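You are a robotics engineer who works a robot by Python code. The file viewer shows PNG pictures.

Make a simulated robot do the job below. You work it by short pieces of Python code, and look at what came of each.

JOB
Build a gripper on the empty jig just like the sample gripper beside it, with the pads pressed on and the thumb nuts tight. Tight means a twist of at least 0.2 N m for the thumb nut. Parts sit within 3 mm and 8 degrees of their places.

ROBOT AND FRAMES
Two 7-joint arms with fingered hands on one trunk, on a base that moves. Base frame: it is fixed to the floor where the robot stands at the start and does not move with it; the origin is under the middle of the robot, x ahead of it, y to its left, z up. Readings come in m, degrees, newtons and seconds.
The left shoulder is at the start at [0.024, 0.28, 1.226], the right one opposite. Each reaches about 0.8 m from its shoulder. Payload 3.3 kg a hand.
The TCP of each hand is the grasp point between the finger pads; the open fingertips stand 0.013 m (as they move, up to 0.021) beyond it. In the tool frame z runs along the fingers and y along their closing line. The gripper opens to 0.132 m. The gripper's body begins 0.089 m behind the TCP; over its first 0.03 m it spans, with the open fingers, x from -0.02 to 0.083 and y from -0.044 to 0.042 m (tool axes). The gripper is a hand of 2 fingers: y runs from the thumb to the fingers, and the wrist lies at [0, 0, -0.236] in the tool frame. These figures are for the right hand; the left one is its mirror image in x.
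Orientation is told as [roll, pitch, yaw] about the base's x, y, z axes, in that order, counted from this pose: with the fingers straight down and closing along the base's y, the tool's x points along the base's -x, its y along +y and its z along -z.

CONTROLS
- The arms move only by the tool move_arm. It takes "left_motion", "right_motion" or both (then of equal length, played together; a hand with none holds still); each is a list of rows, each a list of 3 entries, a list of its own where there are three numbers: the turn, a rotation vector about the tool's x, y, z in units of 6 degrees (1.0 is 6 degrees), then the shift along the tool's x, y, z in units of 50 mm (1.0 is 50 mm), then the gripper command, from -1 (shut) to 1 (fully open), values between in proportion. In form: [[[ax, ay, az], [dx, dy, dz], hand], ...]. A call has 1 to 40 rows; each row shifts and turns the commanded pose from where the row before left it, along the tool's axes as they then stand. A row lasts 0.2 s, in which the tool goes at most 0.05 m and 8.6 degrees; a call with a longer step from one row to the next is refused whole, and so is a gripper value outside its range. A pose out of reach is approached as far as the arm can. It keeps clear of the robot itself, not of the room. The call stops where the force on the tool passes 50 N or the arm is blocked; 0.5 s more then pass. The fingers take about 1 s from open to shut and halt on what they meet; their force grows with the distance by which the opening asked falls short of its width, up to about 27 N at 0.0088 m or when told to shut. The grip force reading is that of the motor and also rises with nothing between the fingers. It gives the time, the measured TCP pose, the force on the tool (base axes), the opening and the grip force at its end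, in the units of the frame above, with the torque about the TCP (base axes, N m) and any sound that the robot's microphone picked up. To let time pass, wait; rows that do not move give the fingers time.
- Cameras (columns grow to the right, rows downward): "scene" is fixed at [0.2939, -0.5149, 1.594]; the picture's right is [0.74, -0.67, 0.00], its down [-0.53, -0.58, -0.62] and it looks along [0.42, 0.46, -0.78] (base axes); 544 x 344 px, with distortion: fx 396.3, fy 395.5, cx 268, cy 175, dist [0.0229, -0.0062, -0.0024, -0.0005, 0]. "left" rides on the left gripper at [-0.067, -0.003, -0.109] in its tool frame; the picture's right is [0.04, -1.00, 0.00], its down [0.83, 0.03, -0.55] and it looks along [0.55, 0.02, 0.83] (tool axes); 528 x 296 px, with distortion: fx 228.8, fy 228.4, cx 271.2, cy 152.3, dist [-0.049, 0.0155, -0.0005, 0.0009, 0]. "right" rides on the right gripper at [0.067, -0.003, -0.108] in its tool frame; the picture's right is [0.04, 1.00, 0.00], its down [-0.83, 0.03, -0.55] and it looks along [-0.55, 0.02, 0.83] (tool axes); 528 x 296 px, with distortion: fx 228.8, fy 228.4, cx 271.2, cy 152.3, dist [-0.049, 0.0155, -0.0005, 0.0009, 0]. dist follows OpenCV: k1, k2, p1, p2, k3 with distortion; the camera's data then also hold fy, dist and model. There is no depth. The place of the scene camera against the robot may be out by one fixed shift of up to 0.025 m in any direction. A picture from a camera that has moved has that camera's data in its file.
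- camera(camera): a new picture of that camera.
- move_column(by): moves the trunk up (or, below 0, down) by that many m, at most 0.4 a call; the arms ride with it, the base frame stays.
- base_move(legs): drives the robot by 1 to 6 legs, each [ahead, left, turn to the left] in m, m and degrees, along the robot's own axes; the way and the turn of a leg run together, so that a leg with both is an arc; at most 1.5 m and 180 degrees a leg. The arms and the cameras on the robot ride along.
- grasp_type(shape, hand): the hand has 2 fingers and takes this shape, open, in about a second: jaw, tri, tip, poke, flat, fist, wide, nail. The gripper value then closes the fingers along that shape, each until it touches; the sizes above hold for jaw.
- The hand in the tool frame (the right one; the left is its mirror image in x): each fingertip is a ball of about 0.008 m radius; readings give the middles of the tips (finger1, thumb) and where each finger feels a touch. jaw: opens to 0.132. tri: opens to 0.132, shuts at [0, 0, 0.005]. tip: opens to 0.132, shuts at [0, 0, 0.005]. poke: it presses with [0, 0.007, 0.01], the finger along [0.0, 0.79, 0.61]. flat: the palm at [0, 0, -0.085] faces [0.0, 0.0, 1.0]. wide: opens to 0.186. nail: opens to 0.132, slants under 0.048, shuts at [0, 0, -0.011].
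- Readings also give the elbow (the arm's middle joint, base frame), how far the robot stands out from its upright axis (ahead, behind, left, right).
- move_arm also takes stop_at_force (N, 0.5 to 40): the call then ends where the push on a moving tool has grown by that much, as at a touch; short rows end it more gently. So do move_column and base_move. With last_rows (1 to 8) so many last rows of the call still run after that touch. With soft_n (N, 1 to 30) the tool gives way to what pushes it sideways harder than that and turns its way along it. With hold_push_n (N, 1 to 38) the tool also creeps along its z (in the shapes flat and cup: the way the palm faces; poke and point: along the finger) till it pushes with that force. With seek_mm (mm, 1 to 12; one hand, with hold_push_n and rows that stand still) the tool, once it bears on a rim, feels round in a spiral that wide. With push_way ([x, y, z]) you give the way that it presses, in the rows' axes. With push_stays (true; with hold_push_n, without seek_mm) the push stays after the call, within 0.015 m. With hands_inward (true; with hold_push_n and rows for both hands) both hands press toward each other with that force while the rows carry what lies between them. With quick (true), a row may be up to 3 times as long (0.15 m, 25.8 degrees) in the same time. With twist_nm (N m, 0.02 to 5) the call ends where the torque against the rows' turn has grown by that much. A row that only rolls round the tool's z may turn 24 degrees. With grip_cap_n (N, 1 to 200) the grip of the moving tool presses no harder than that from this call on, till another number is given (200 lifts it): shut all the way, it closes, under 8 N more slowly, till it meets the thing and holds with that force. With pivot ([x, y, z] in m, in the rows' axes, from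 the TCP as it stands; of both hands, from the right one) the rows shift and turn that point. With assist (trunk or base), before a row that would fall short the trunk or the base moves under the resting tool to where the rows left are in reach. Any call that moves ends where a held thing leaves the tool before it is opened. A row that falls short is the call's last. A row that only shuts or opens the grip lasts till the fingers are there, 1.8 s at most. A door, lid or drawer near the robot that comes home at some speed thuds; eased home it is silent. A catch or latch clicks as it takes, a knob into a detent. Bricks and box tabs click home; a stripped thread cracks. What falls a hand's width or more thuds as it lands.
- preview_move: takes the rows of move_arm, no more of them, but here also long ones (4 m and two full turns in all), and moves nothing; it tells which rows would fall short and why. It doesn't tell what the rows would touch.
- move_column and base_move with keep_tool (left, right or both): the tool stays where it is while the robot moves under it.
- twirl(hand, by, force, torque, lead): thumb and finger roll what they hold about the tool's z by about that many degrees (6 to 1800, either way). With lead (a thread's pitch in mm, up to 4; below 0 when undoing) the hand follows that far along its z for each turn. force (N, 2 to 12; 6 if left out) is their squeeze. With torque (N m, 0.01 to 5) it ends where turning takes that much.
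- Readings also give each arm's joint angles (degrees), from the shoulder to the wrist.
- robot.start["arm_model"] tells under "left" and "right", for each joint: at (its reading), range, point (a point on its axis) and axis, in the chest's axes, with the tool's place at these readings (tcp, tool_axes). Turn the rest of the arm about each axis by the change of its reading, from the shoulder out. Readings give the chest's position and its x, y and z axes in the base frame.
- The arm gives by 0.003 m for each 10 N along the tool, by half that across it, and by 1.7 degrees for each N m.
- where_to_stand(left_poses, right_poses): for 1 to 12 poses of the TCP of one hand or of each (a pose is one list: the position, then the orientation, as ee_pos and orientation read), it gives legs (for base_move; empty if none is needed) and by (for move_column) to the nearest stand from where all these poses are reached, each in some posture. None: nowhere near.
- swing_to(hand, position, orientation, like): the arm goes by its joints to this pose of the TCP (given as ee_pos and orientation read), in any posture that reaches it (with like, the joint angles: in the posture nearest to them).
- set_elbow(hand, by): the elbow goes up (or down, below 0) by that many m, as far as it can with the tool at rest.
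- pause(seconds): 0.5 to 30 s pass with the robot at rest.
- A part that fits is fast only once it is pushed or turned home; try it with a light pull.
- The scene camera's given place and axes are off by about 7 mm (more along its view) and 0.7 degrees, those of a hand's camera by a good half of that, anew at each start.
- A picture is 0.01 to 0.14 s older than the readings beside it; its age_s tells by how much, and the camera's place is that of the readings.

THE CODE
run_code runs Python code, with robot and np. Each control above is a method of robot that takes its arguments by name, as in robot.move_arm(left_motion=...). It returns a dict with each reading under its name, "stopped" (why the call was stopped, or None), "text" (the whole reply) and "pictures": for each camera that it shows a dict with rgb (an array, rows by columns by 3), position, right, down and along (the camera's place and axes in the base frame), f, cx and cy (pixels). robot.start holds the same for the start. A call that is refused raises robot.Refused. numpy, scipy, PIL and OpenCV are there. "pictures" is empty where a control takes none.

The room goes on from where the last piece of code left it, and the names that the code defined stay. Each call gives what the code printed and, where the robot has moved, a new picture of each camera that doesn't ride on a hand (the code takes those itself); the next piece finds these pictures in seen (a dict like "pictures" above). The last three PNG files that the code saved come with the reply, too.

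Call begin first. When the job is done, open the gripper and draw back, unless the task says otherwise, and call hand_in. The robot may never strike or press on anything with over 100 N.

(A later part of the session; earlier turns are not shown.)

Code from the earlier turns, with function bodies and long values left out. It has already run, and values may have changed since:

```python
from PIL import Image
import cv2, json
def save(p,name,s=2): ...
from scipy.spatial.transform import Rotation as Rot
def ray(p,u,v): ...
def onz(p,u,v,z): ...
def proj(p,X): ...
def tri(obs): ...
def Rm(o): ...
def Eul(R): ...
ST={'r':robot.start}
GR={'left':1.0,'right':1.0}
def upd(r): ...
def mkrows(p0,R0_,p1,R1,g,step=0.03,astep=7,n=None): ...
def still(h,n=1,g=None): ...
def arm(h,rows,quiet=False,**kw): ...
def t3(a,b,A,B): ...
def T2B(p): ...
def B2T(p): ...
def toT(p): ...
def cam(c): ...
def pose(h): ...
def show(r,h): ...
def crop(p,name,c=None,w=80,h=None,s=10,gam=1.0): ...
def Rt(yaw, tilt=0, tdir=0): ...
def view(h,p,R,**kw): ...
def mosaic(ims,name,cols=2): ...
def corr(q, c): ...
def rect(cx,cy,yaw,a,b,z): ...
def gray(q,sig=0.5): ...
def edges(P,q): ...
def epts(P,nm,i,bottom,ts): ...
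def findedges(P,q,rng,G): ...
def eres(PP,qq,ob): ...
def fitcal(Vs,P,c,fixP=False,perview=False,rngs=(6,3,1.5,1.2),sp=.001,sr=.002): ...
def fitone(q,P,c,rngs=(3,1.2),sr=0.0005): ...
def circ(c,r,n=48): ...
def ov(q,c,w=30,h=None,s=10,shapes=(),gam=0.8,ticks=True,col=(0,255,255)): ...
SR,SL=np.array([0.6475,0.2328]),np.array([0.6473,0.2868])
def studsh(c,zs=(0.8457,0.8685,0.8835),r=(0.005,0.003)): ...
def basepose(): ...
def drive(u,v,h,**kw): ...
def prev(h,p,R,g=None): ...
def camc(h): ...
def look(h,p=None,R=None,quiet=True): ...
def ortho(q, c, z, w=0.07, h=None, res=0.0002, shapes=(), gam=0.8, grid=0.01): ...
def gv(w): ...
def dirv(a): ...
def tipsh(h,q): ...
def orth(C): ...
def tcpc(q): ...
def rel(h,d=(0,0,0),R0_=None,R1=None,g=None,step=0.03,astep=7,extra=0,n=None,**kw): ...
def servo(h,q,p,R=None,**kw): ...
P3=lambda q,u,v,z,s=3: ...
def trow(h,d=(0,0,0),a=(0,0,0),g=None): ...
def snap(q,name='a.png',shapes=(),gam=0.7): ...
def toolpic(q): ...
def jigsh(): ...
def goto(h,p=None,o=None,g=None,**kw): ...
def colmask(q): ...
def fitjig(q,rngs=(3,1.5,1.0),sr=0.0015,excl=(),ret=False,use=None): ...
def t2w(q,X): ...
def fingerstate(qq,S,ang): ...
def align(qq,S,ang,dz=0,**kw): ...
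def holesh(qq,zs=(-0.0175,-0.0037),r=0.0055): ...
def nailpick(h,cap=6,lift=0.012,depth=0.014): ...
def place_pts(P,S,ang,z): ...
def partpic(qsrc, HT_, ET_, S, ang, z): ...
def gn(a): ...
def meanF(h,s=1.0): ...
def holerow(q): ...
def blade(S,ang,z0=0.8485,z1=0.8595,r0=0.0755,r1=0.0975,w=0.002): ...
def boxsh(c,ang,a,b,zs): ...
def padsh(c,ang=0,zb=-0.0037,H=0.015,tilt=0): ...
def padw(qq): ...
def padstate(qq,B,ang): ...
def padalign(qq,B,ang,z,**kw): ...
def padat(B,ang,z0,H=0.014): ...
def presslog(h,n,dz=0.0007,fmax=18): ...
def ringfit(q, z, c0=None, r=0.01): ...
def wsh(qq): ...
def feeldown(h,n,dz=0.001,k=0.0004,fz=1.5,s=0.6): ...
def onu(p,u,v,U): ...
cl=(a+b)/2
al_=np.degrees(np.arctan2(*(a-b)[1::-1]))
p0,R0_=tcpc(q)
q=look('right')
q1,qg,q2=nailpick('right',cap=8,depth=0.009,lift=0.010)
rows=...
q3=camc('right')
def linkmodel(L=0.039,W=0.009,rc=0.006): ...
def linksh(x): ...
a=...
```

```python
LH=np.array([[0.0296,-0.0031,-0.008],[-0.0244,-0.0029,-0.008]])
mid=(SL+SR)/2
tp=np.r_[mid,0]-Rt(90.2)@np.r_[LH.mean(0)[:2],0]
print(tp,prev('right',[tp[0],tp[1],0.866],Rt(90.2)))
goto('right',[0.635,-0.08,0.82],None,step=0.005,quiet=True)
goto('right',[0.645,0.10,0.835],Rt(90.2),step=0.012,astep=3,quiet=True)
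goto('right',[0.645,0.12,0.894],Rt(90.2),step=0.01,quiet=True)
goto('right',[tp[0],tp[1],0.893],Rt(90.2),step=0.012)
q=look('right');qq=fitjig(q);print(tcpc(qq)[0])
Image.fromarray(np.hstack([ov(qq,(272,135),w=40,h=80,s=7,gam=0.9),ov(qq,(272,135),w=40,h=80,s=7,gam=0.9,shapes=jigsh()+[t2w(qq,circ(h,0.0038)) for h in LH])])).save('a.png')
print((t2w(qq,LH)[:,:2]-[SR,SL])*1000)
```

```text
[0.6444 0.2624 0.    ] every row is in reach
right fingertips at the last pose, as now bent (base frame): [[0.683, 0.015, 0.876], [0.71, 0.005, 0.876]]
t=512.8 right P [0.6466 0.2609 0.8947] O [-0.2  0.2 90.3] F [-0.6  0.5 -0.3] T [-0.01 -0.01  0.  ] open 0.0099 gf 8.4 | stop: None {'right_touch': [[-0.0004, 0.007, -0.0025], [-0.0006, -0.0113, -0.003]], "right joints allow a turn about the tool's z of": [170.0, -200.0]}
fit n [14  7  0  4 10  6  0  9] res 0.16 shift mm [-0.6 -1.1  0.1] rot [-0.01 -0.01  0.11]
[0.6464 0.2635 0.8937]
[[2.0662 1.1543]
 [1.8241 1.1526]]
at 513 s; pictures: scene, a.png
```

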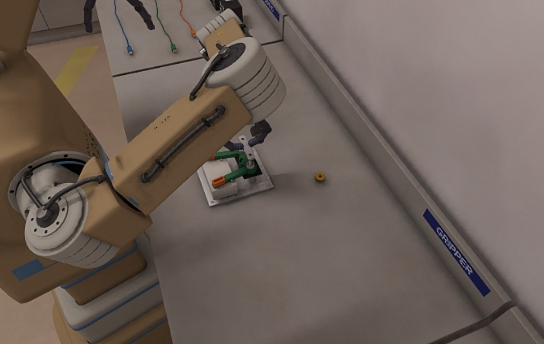

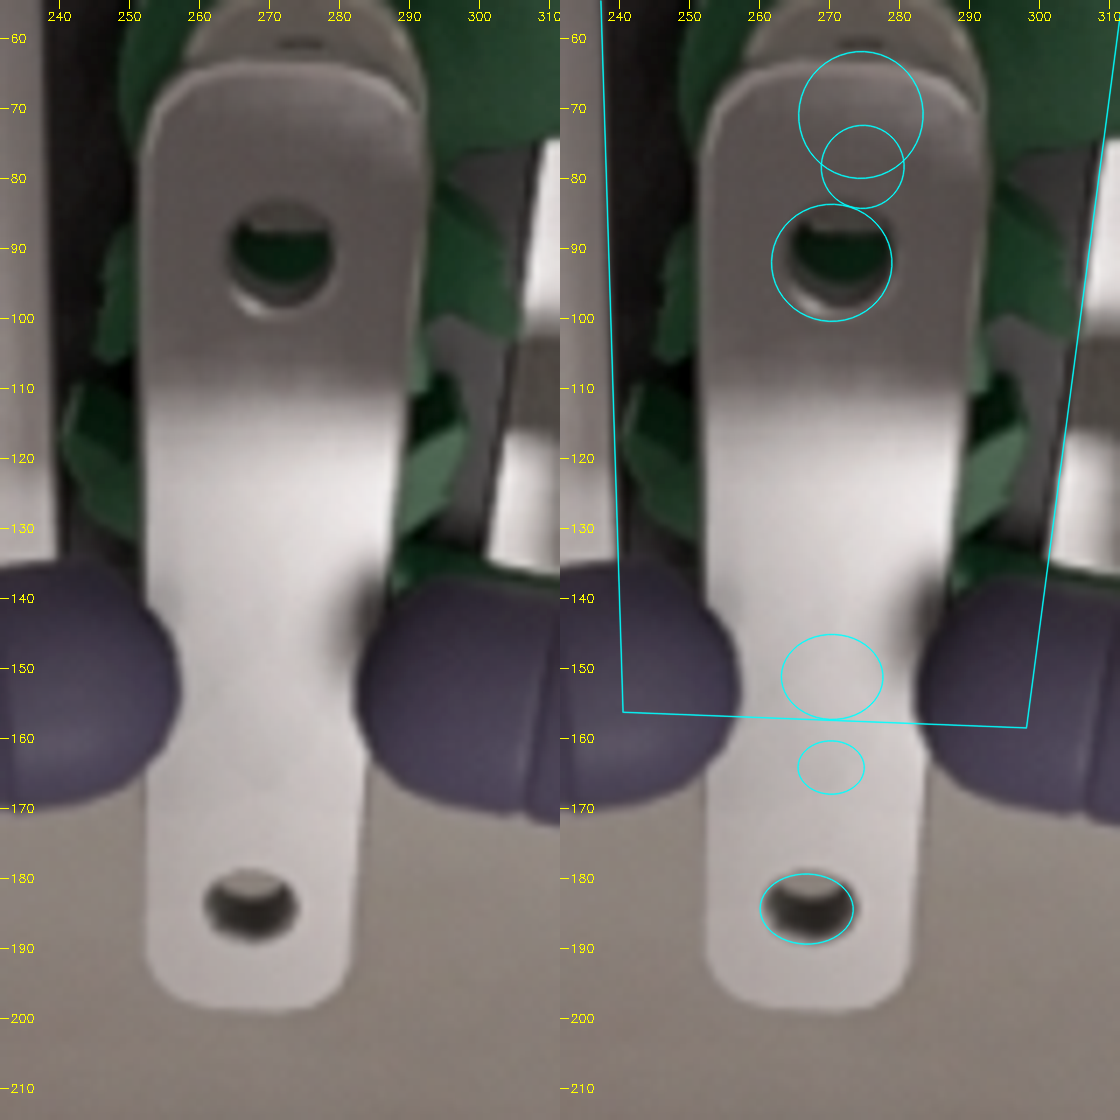

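```python
qt=toolpic(q);LH=np.array([onz(qt,271.6,91.6,-0.0076),onz(qt,267.5,184.1,-0.0076)]);print(LH)
def linkerr(qq):
    e=(t2w(qq,LH)[:,:2]-[SR,SL]);print('err mm',(e*1000).round(2).tolist(),'tcp',tcpc(qq)[0]);return e
def linkshow(qq,name='a.png'): Image.fromarray(np.hstack([ov(qq,(272,135),w=40,h=80,s=7,gam=0.9),ov(qq,(272,135),w=40,h=80,s=7,gam=0.9,shapes=jigsh()+[t2w(qq,circ(h,0.0038)) for h in LH])])).save(name)
e=linkerr(qq).mean(0)
rel('right',[-e[0],-e[1],-0.006],step=0.002,quiet=True)
q=look('right');qq=fitjig(q);e=linkerr(qq).mean(0)
rel('right',[-e[0]*0.8,-e[1]*0.8,0.884-tcpc(qq)[0][2]],step=0.001,quiet=True)
q=look('right');qq=fitjig(q);e=linkerr(qq).mean(0);linkshow(qq)
```

```text
[[ 0.0298 -0.0025 -0.0076]
 [-0.0245 -0.0025 -0.0076]]
err mm [[1.51, 0.99], [1.39, 1.22]] tcp [0.6464 0.2635 0.8937]
fit n [14  8  0  4 10  5  0 10] res 0.24 shift mm [ 1.2 -1.2 -1.5] rot [-0.01 -0.02  0.45]
err mm [[-0.76, -1.6], [-0.59, -1.37]] tcp [0.6442 0.2609 0.888 ]
fit n [14  8  0  3 10  5  0 10] res 0.31 shift mm [ 0.4 -1.1 -0.9] rot [-0.01 -0.01  0.43]
err mm [[-0.25, -1.74], [-0.12, -1.51]] tcp [0.6447 0.2608 0.8839]
at 517 s; pictures: scene, a.png
```

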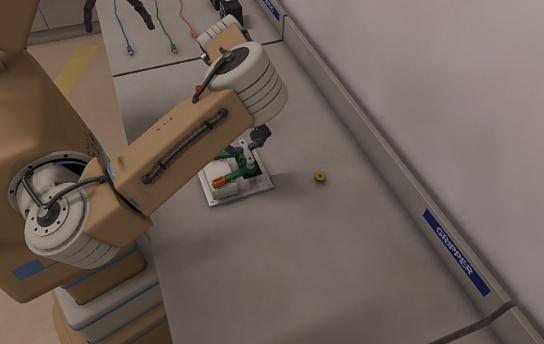

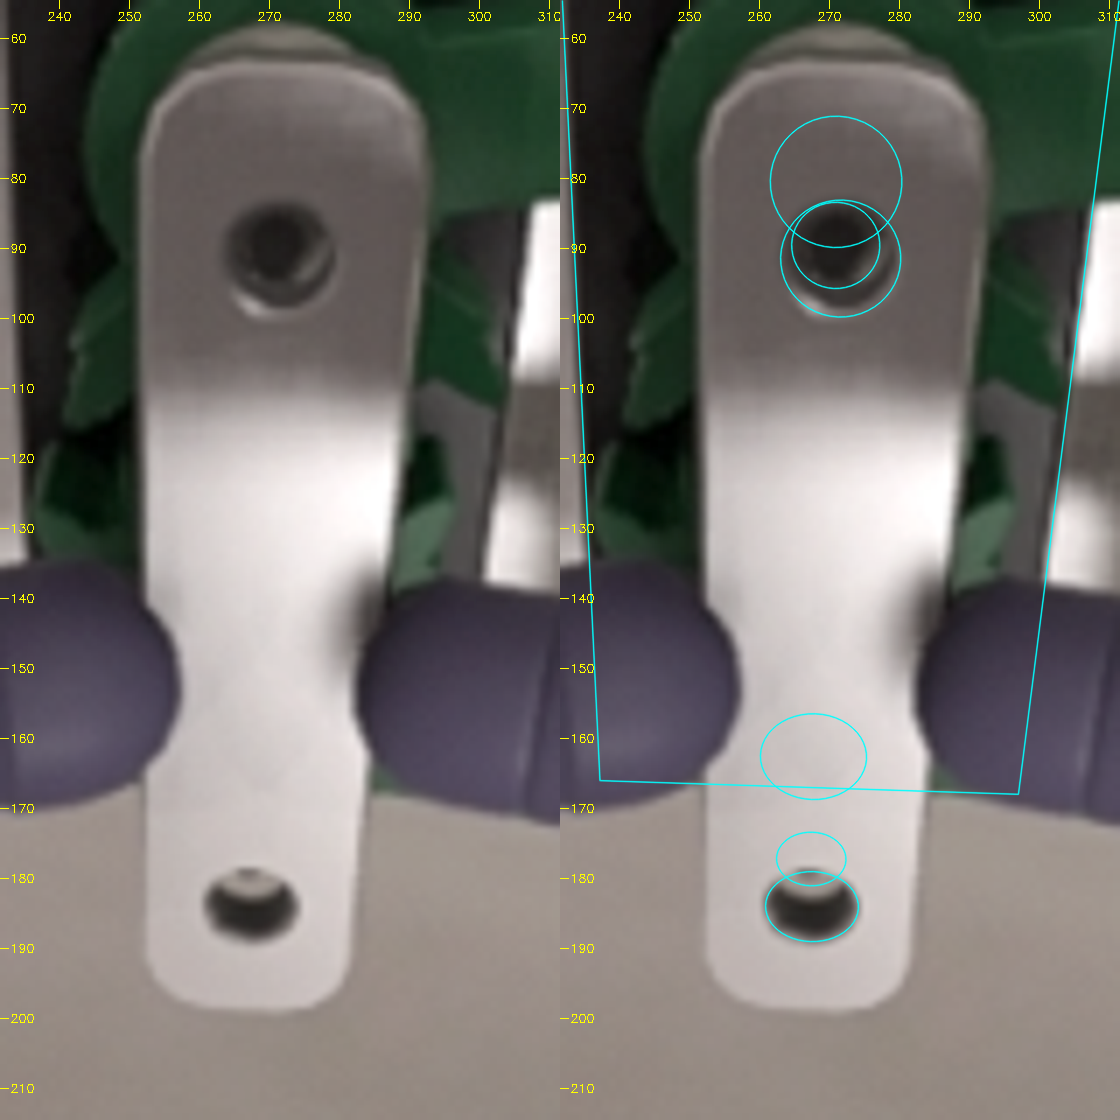

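```python
rel('right',[0.0002,0.0014,-0.0005],n=2,quiet=True)
q=look('right');qq=fitjig(q);e=linkerr(qq).mean(0)
if np.linalg.norm(e)>0.0006:
    rel('right',[-e[0]*0.7,-e[1]*0.7,-0.0003],n=2,quiet=True);q=look('right');qq=fitjig(q);e=linkerr(qq).mean(0)
linkshow(qq,'b.png')
r=rel('right',[0,0,-0.007],step=0.0007,stop_at_force=2)
q=look('right');qq=fitjig(q);e=linkerr(qq).mean(0);linkshow(qq);show(ST['r'],'right')
```

```text
fit n [14  7  0  4 10  5  0  9] res 0.24 shift mm [ 0.  -0.  -2.1] rot [-0.01 -0.02  0.19]
err mm [[0.14, 0.01], [0.15, 0.25]] tcp [0.645  0.2625 0.8844]
t=519.9 right P [0.6455 0.2619 0.8803] O [-0.3  0.2 90.3] F [ 0.6 -0.6  2. ] T [-0.04  0.01  0.  ] open 0.0099 gf 8.4 | stop: stopped in row 6 (right hand): the force on the tool changed by as much as was asked; the commanded pose now lies on the row's line, as far along as the tool got {'right_touch': [[0.0, 0.0076, -0.0032], [0.001, -0.0109, -0.003]], "right joints allow a turn about the tool's z of": [170.0, -200.0], 'stopped in row 6 (right hand)': "the force on the tool changed by as much as was asked; the commanded pose now lies on the row's line, as far along as the tool got"}
fit n [14  8  0  4  9  5  0  9] res 0.15 shift mm [ 1.4  0.8 -1.1] rot [-0.01 -0.01  0.24]
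err mm [[-0.12, 0.54], [-0.15, 0.78]] tcp [0.6448 0.2631 0.8811]
t=520.4 right P [0.6455 0.2619 0.8803] O [-0.3  0.2 90.3] F [ 0.9 -1.9  1.8] T [-0.03  0.01 -0.02] open 0.0099 gf 8.2 | stop: None {'left_mean force': [0.23, -0.21, -0.23], 'right_mean force': [-0.11, -1.39, 1.77], 'right_touch': [[-0.0004, 0.0072, -0.0033], [0.0004, -0.011, -0.0034]]}
at 520 s; pictures: scene, b.png, a.png
```

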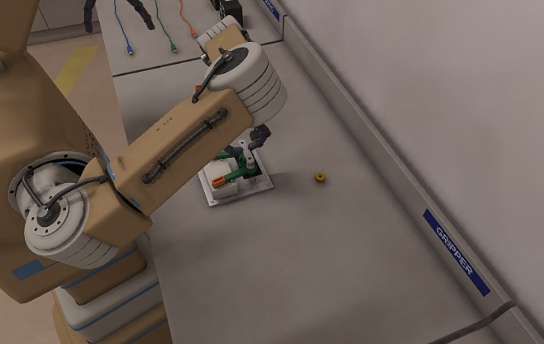

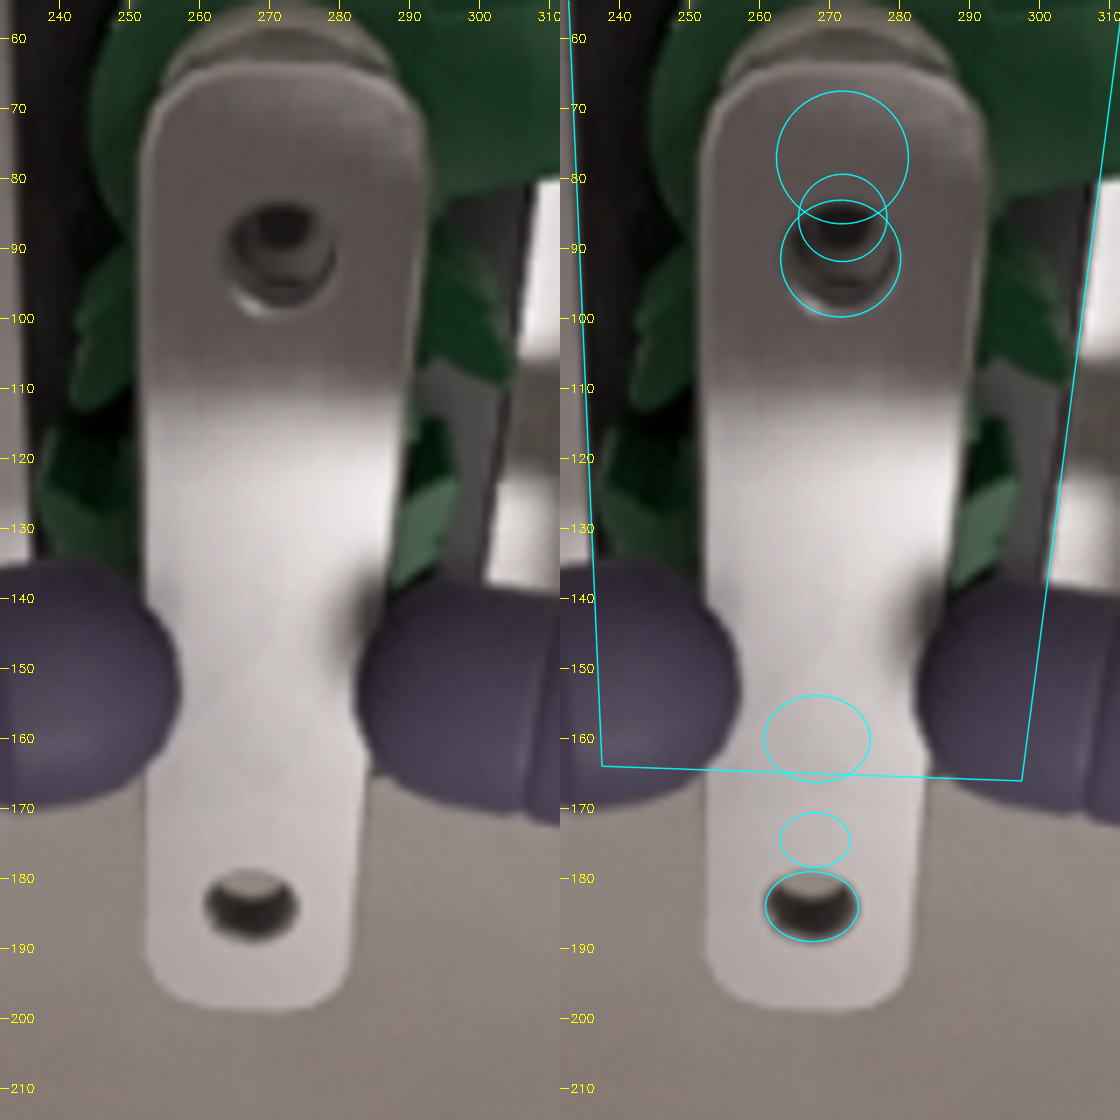

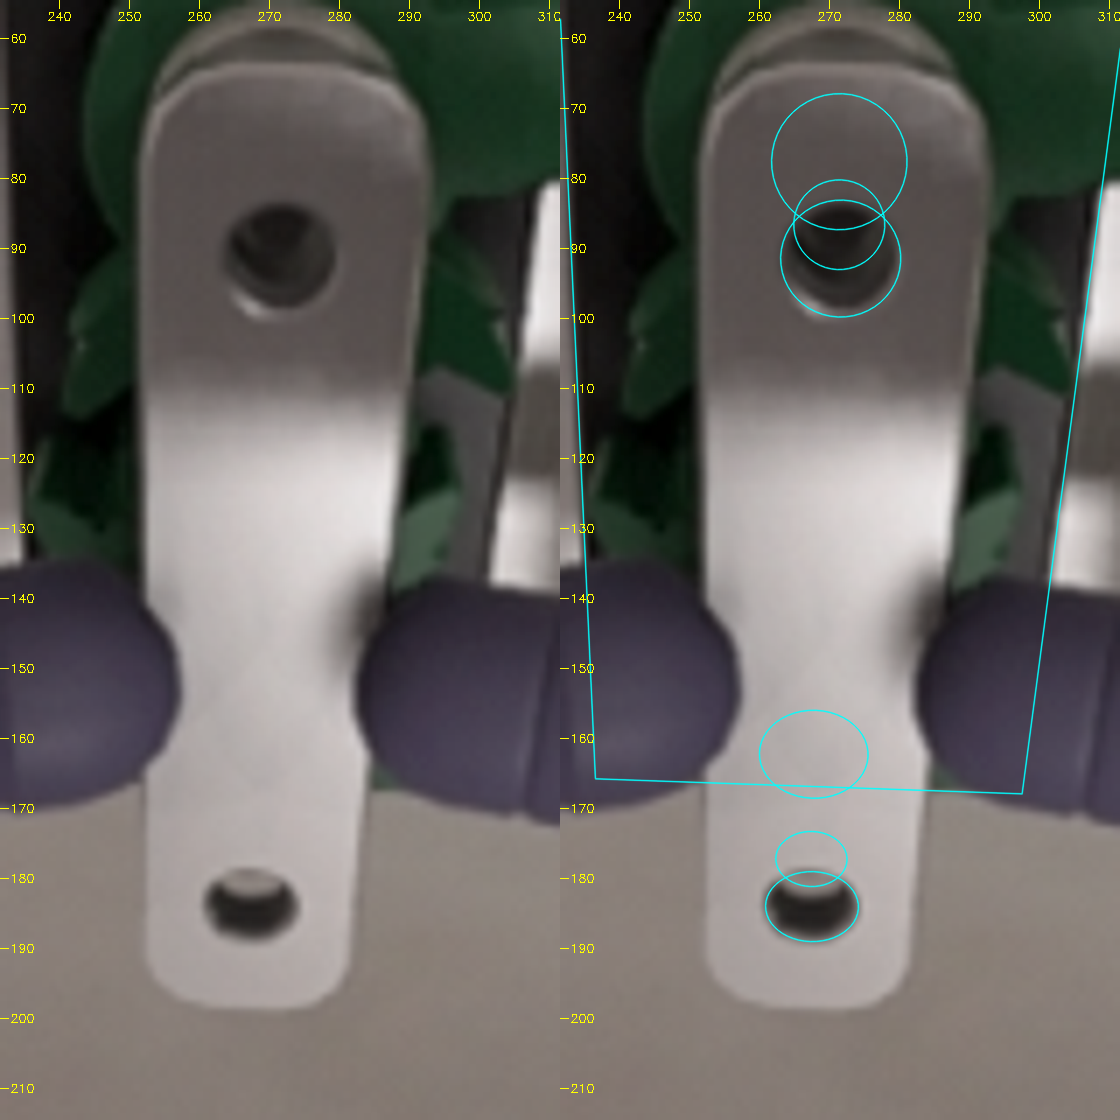

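```python
rel('right',[0,-0.0008,0],quiet=True)
feeldown('right',6,dz=0.001,fz=2.5)
q=look('right');qq=fitjig(q);e=linkerr(qq).mean(0);linkshow(qq);show(ST['r'],'right')
```

```text
F [0.15 0.07 0.  ] P [0.6464 0.2607 0.8803]
F [0.8  0.24 0.5 ] P [0.6453 0.2616 0.8788]
F [ 0.62  1.03 -0.05] P [0.6448 0.2604 0.88  ]
F [0.45 0.03 0.01] P [0.6457 0.2612 0.8774]
F [2.59 0.28 0.54] P [0.6456 0.2605 0.8769]
F [ 0.36  0.3  -0.37] P [0.645  0.2607 0.8744]
fit n [14  8  0  2 11  5  1 10] res 0.24 shift mm [ 0.1  0.5 -1.4] rot [-0.01  0.    0.23]
err mm [[-0.49, -0.21], [-0.44, 0.03]] tcp [0.6444 0.2623 0.8739]
t=528.5 right P [0.6456 0.2613 0.8741] O [-0.2  0.2 90.3] F [ 0.6 -0.2  0.9] T [-0.01 -0.    0.  ] open 0.0099 gf 7.9 | stop: None {'left_mean force': [0.34, 0.21, 0.39], 'right_mean force': [0.06, -0.68, -0.34], 'right_touch': [[-0.0007, 0.006, -0.0029], [-0.0019, -0.0113, -0.0029]]}
at 529 s; pictures: scene, a.png
```

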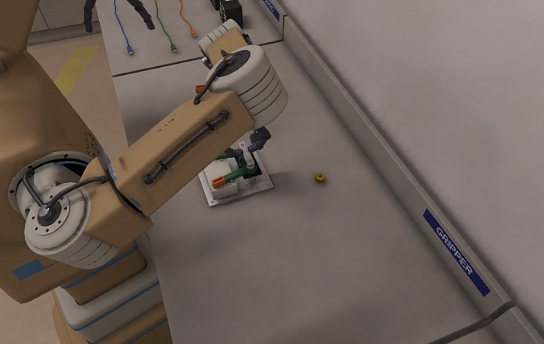

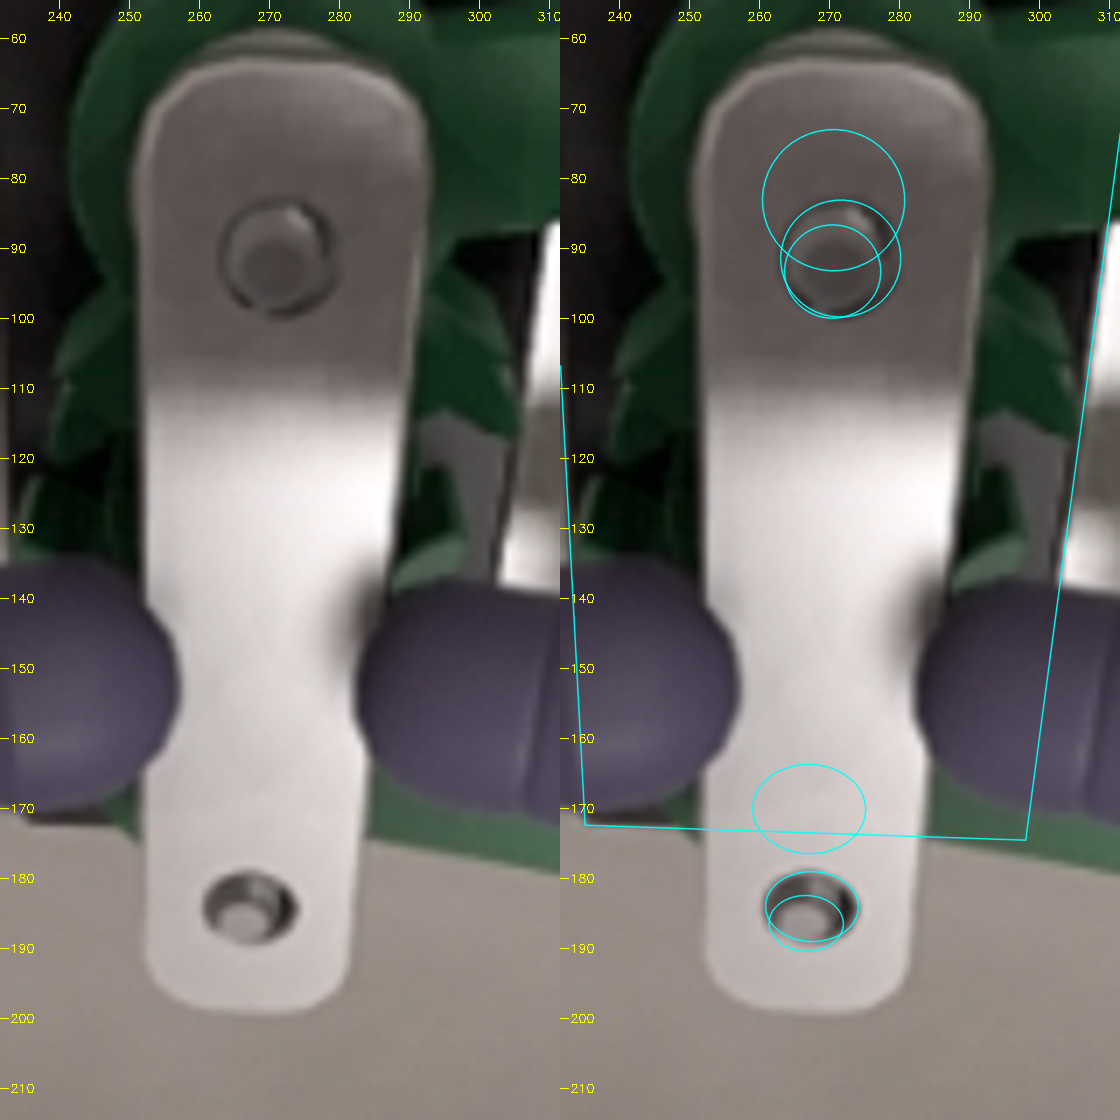

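```python
feeldown('right',11,dz=0.0011,fz=1.8)
q=look('right');print(tcpc(q)[0]);A_=ov(q,(272,135),w=40,h=80,s=5,gam=0.9)
arm('right',still('right',1,gv(0.018))+still('right',1,gv(0.024))+still('right',2,gv(0.032)))
q=look('right');B_=ov(q,(272,135),w=40,h=80,s=5,gam=0.9)
mosaic([A_,B_],'m.png')
rel('right',[0,0,0.035],step=0.006,quiet=True)
goto('right',[0.66,0.24,0.92],Rt(45),g=gv(0.13),quiet=True)
q=look('right',[0.625,0.26,0.91],Rt(0,30,0));snap(q,'a.png')
```

```text
F [ 0.36 -0.31 -0.19] P [0.6456 0.2613 0.8741]
F [ 0.   -0.17 -0.13] P [0.6454 0.2618 0.8734]
F [ 0.14  0.18 -0.26] P [0.6474 0.2607 0.872 ]
F [-0.66 -0.24  0.1 ] P [0.6468 0.2612 0.8697]
F [ 0.3   0.11 -0.39] P [0.6471 0.2625 0.8706]
F [-0.31  0.06  0.06] P [0.6473 0.2617 0.8685]
F [-1.68 -0.33  2.23] P [0.6469 0.2599 0.8676]
[0.6455 0.262  0.8681]
t=538.0 right P [0.646  0.2606 0.8673] O [-0.2  0.2 90.3] F [ 1.2 -0.1 -0.4] T [0.01 0.01 0.02] open 0.0304 gf 0.0 | stop: None {'left_mean force': [-0.07, -0.22, -0.15], 'right_mean force': [-0.41, 0.02, 0.41], "right joints allow a turn about the tool's z of": [170.0, -200.0]}
at 545 s; pictures: scene, m.png, a.png
```

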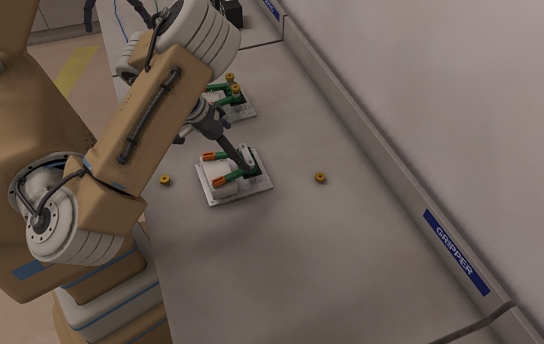

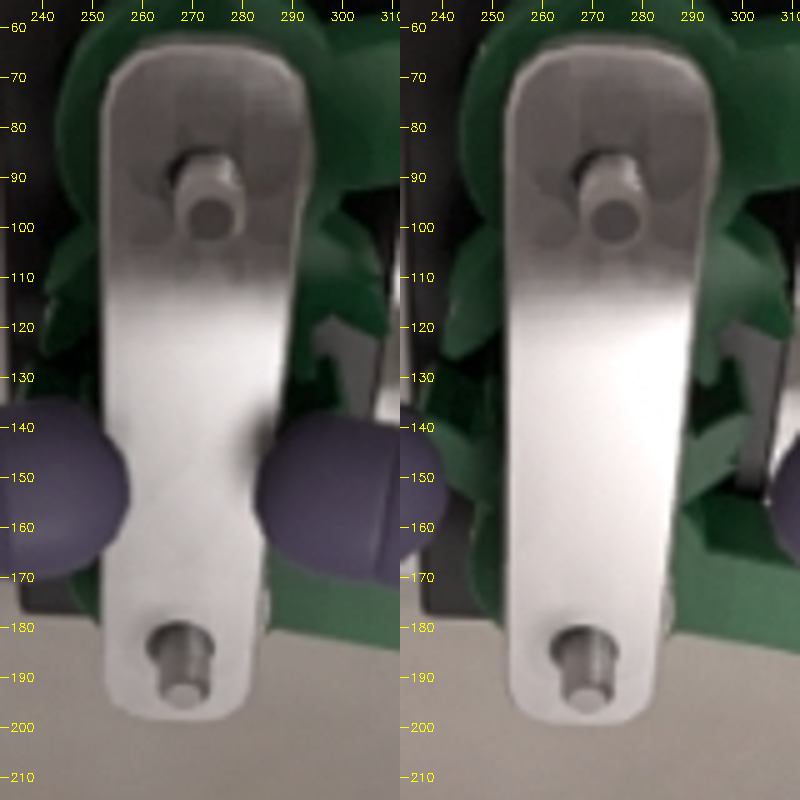

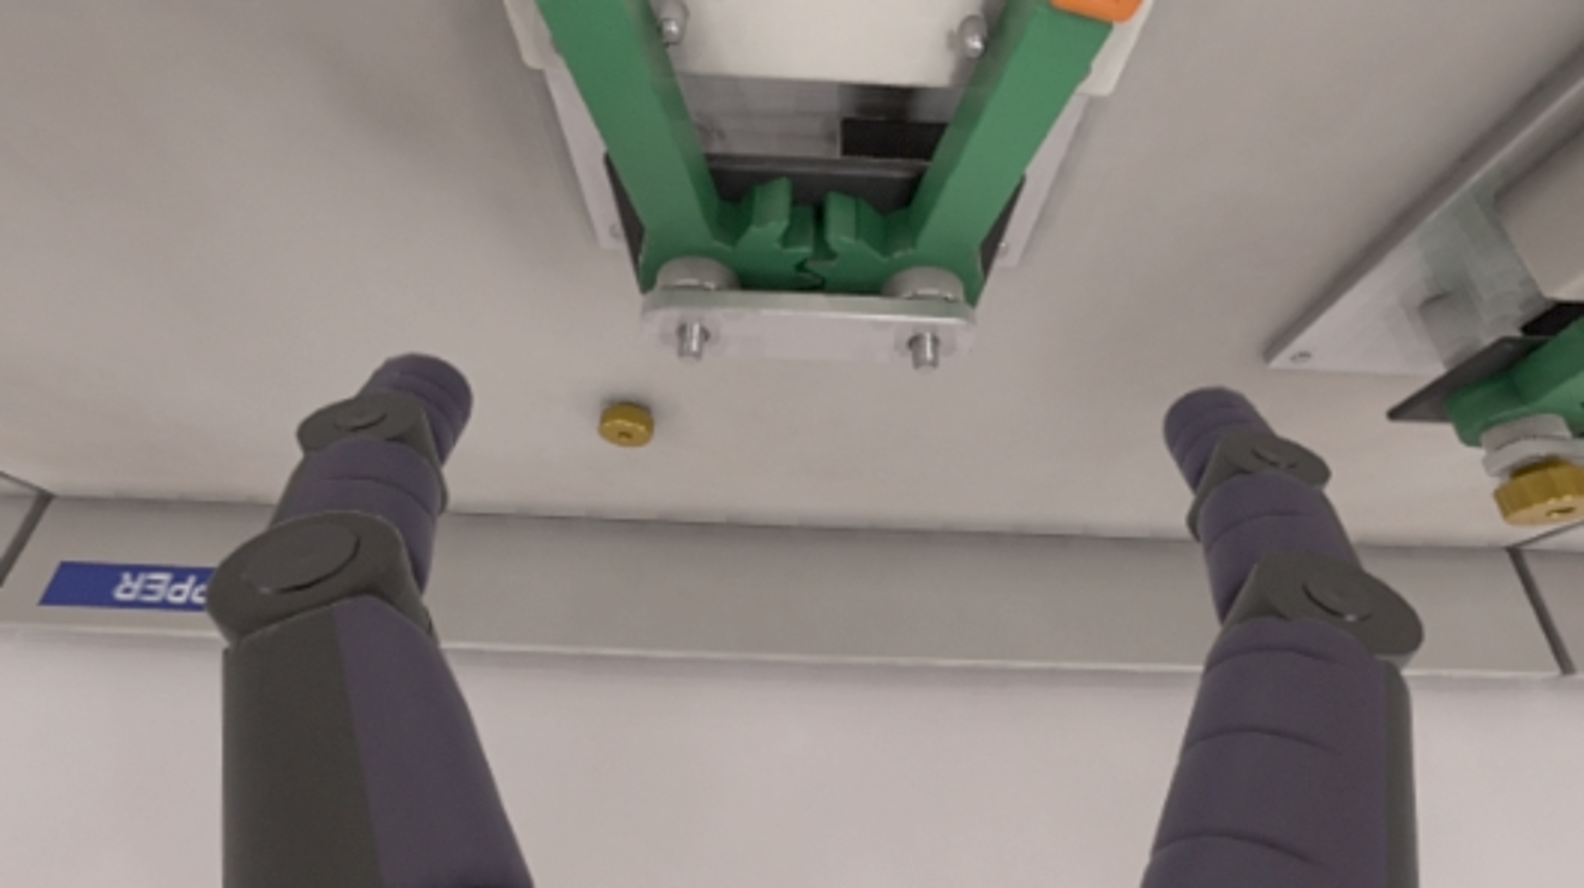

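```python
goto('right',[0.66,0.10,0.95],Rt(30),quiet=True)
drive(0.24,0.27,30)
upd(robot.grasp_type(shape='tip',hand='right'));GR['right']=1
print(prev('right',[0.81,0.175,0.818],Rt(90)))
q=look('right',[0.81,0.10,0.86],Rt(90,25,90));Nv=q;Image.fromarray(ov(q,[0.81,0.175,0.81],w=35,h=30,s=14,gam=0.8,shapes=[])).save('a.png')
goto('right',[0.81,0.175,0.85],Rt(90),g=gv(0.04),quiet=True,extra=2)
q=look('right');p0=tcpc(q)[0];print(p0,ST['r']['right_fingertips'])
Image.fromarray(ortho(q,p0,0.8183,w=0.025,h=0.025,res=0.00007,grid=0.005,shapes=[[[p0[0],p0[1],0.8183]]])).save('b.png')
```

```text
base [ 0.241  0.269 30.1  ] None {}
every row is in reach
right fingertips at the last pose, as now bent (base frame): [[0.75, -0.103, 0.814], [0.888, -0.157, 0.814]]
[0.8097 0.1767 0.8505] [[0.0, 0.0282, 0.0056], [-0.0003, -0.0281, 0.0046]]
at 556 s; pictures: scene, a.png, b.png
```

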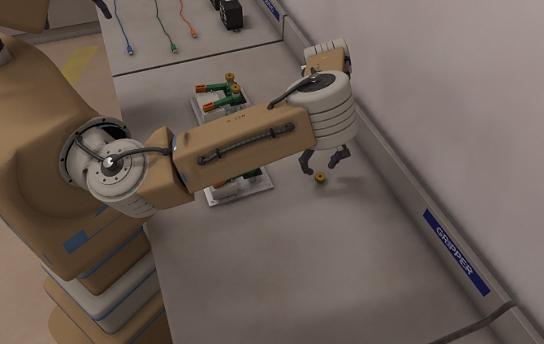

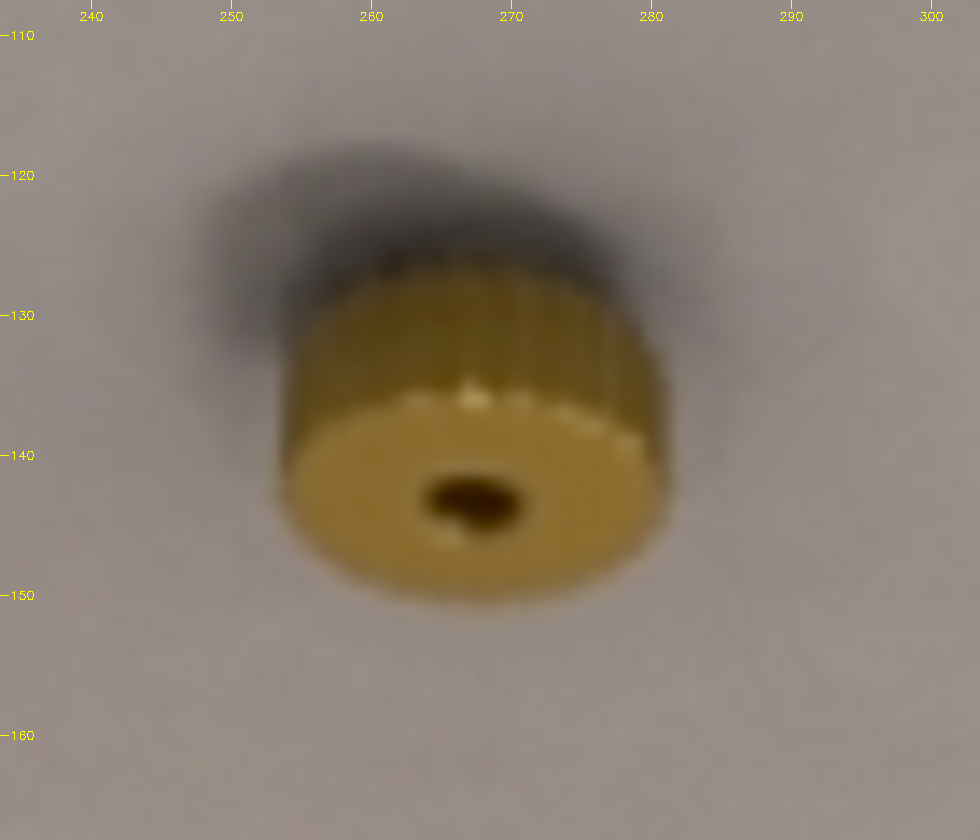

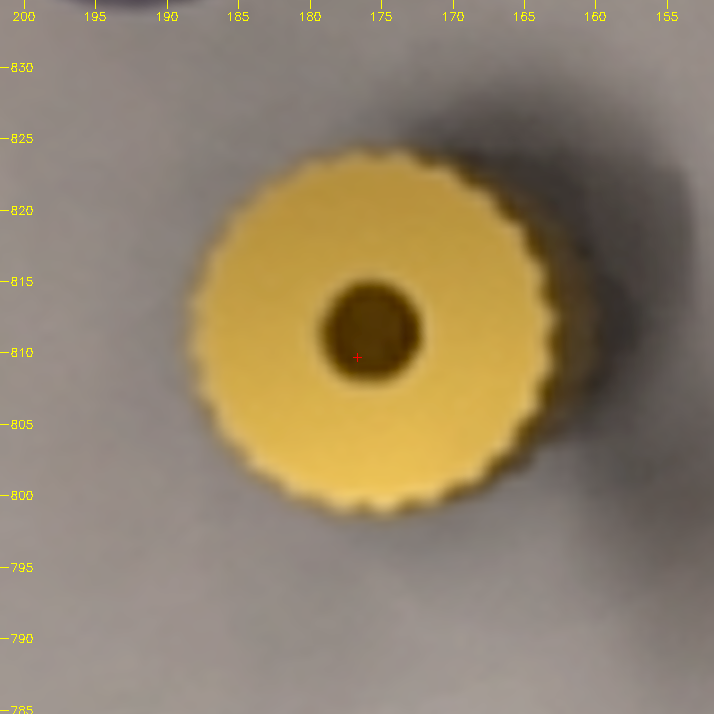

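```python
def nutfit(q,z,c0=None,R=0.0128):
    p0=tcpc(q)[0] if c0 is None else np.array(c0)
    res=0.0001;a=ortho(q,p0,z,w=0.016,h=0.016,res=res,grid=None,gam=1).astype(float);a=a[...,:2].mean(2)
    yy,xx=np.mgrid[-60:61,-60:61];rr=np.hypot(xx,yy)*res
    m1=(rr>0.0039)&(rr<0.006);m2=rr<0.0033
    K=m1/m1.sum()-m2/m2.sum()
    m=cv2.matchTemplate(a.astype(np.float32),K.astype(np.float32),cv2.TM_CCORR);i,j=np.unravel_index(m.argmax(),m.shape)
    return np.array([p0[0]+0.016-(i+60+.5)*res,p0[1]+0.016-(j+60+.5)*res,z])
c=nutfit(q,0.8183);print(c)
servo('right',q,[c[0],c[1],0.826],None,step=0.005,quiet=True,g=gv(0.036))
q=look('right');c=nutfit(q,0.8183);print(c,tcpc(q)[0])
servo('right',q,[c[0],c[1],0.8172],None,step=0.002,stop_at_force=2.5)
q1=look('right');c=nutfit(q1,0.8183);print(c,tcpc(q1)[0],q1['tp'])
mosaic([ov(q1,(274,140),w=60,h=40,s=8,gam=0.8,shapes=[circ(c,0.013)])],'m.png',1)
```

```text
[0.8114 0.1757 0.8183]
servo d(mm) [  1.7  -1.  -24.5]
[0.8116 0.1763 0.8183] [0.8121 0.1764 0.8261]
servo d(mm) [-0.4 -0.1 -8.9]
t=559.4 right P [0.8118 0.1739 0.8156] O [-0.2  0.2 90. ] F [-0.4 -0.4  0.8] T [-0.02 -0.02  0.02] open 0.0353 gf 0.2 | stop: None {"right joints allow a turn about the tool's z of": [190.0, -160.0]}
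[0.812  0.1754 0.8183] [0.811  0.1756 0.8176] [0.8117 0.1738 0.8157]
at 560 s; pictures: scene, m.png
```

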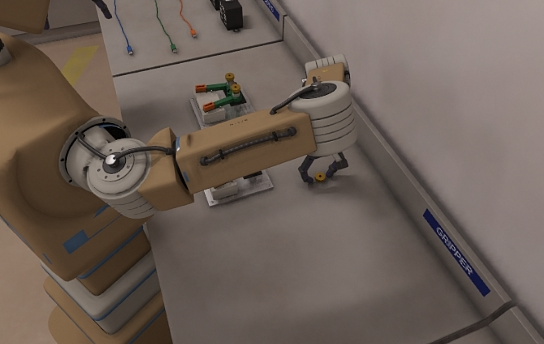

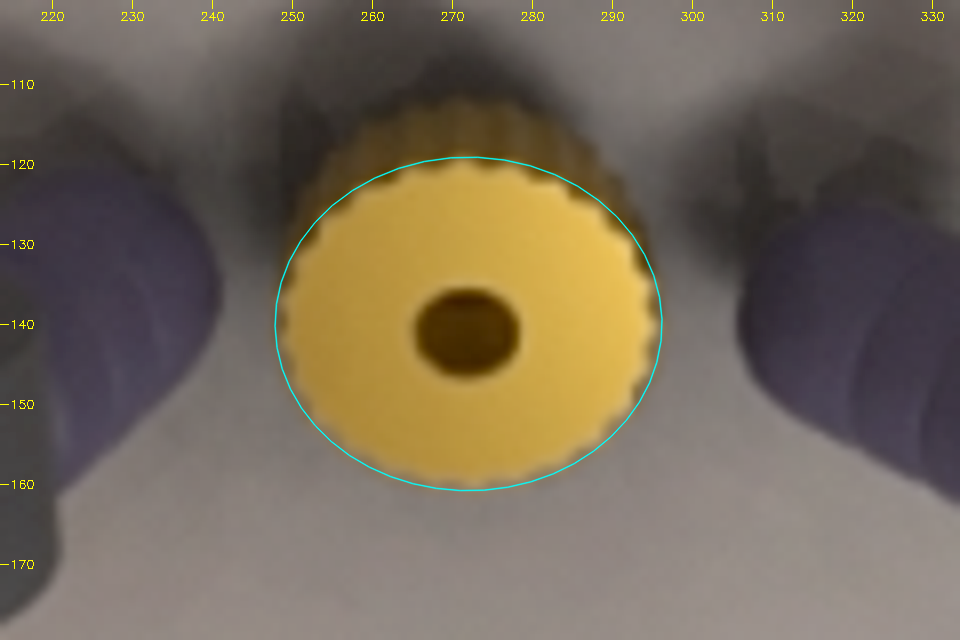

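```python
arm('right',still('right',6,-1),grip_cap_n=6)
qg=look('right')
rel('right',[0,0,0.008],step=0.003,quiet=True)
q2=look('right');show(ST['r'],'right')
rows=([trow('right',(0,0.004,0),(0,0,-4))]*3+[trow('right',(0,-0.004,0),(0,0,4))]*3+[trow('right',(0.01,0,-0.003))]+[trow('right',(-0.01,0,0.003))])*3
arm('right',rows)
upd(robot.pause(seconds=4));q3=camc('right');show(ST['r'],'right')
mosaic([ov(x,(273,138),w=40,h=35,s=5,gam=0.8) for x in(q1,qg,q2,q3)],'m.png',4)
```

```text
t=561.9 right P [0.8117 0.1738 0.8156] O [-0.2  0.2 90. ] F [ 0.1 -0.1  0. ] T [-0.01 -0.    0.01] open 0.0221 gf 6.0 | stop: None {'left_mean force': [0.1, 0.05, 0.06], 'right_mean force': [0.17, -0.18, 0.17], 'right_touch': [[0.001, 0.0146, 0.0048], [-0.0011, -0.011, 0.0055]], "right joints allow a turn about the tool's z of": [190.0, -160.0]}
t=563.8 right P [0.8111 0.1745 0.8237] O [-0.1  0.2 90. ] F [ 0.1  0.1 -0.1] T [ 0.   -0.01 -0.02] open 0.0221 gf 5.7 | stop: None {'left_mean force': [0.03, 0.26, 0.15], 'right_mean force': [-0.21, 0.11, -0.13], 'right_touch': [[0.0013, 0.0135, 0.0046], [-0.002, -0.0109, 0.0052]]}
t=569.1 right P [0.8107 0.1765 0.8251] O [-0.1  0.3 90.4] F [ 0.9  0.  -1.1] T [0.03 0.   0.01] open 0.0221 gf 6.3 | stop: None {'right_touch': [[0.0015, 0.014, 0.0046], [-0.0015, -0.0104, 0.0048]], "right joints allow a turn about the tool's z of": [190.0, -160.0]}
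t=573.1 right P [0.8106 0.1761 0.8251] O [-0.1  0.3 90.4] F [ 0.7  1.  -0.9] T [-0.01  0.04  0.  ] open 0.0222 gf 5.8 | stop: None {'left_mean force': [-0.03, -0.04, -0.06], 'right_mean force': [-0.12, -0.05, -0.5], 'right_touch': [[0.0008, 0.0134, 0.0051], [-0.0012, -0.0102, 0.0049]]}
at 573 s; pictures: scene, m.png
```

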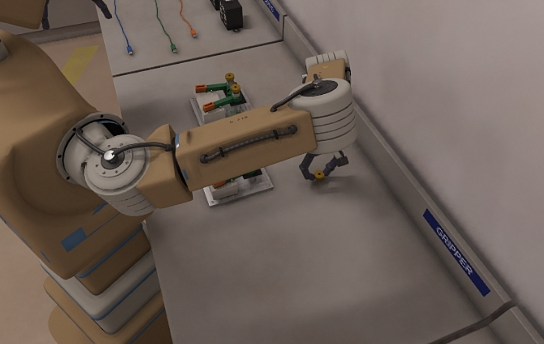

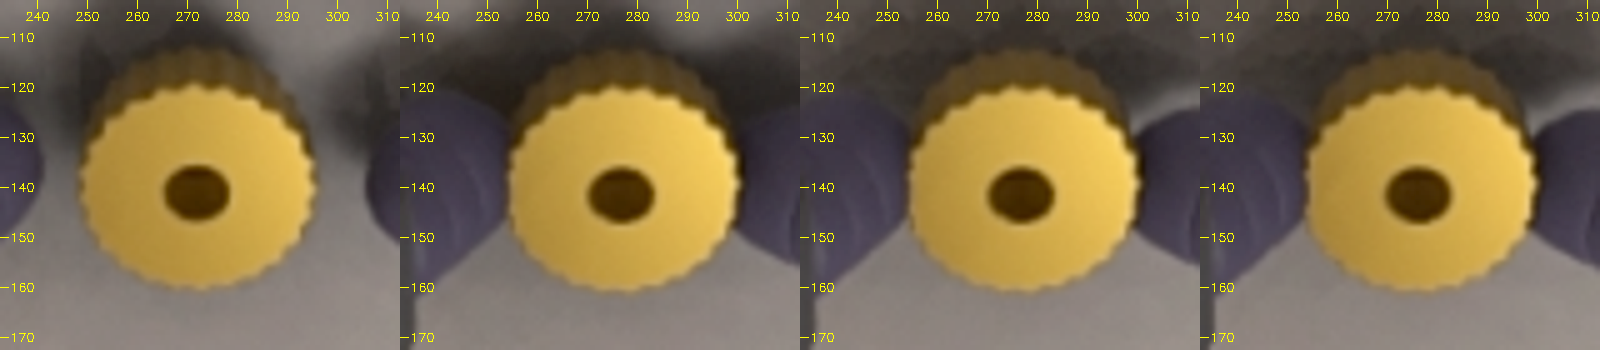

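```python
NT=onz(toolpic(q3),276.2,141.7,-0.0011);print(NT)
goto('right',[0.76,0.20,0.835],Rt(170),step=0.01,astep=5,quiet=True)
goto('right',[0.74,0.25,0.86],Rt(250),step=0.01,astep=5,quiet=True)
goto('right',[0.73,0.27,0.91],None,step=0.01,quiet=True)
tp=np.r_[SL,0]-Rt(250)@np.r_[NT[:2],0]
goto('right',[tp[0],tp[1],0.91],Rt(250),step=0.01)
q=look('right');qq=fitjig(q);print(tcpc(qq)[0],(t2w(qq,NT)[:2]-SL)*1000,ST['r']['right_joint angles'])
snap(qq,shapes=jigsh()+[t2w(qq,circ(NT,0.013))])
```

```text
[ 0.0001  0.0013 -0.0011]
t=584.5 right P [0.6471 0.2865 0.9091] O [  -0.2   -0.1 -109.7] F [0.3 0.  0.3] T [ 0.02 -0.02  0.  ] open 0.0222 gf 5.1 | stop: None {'right_touch': [[0.0004, 0.014, 0.0048], [-0.0006, -0.011, 0.0046]], "right joints allow a turn about the tool's z of": [300.0, -40.0]}
fit n [ 0  5 14  0  0  1 14  3] res 0.14 shift mm [-0.2 -0.7 -0.9] rot [-0.    0.01 -0.07]
[0.6464 0.2876 0.909 ] [0.3893 0.5259] [123.6, 22.7, -117.1, 114.0, -65.3, 20.4, -131.0]
at 585 s; pictures: scene, a.png
```

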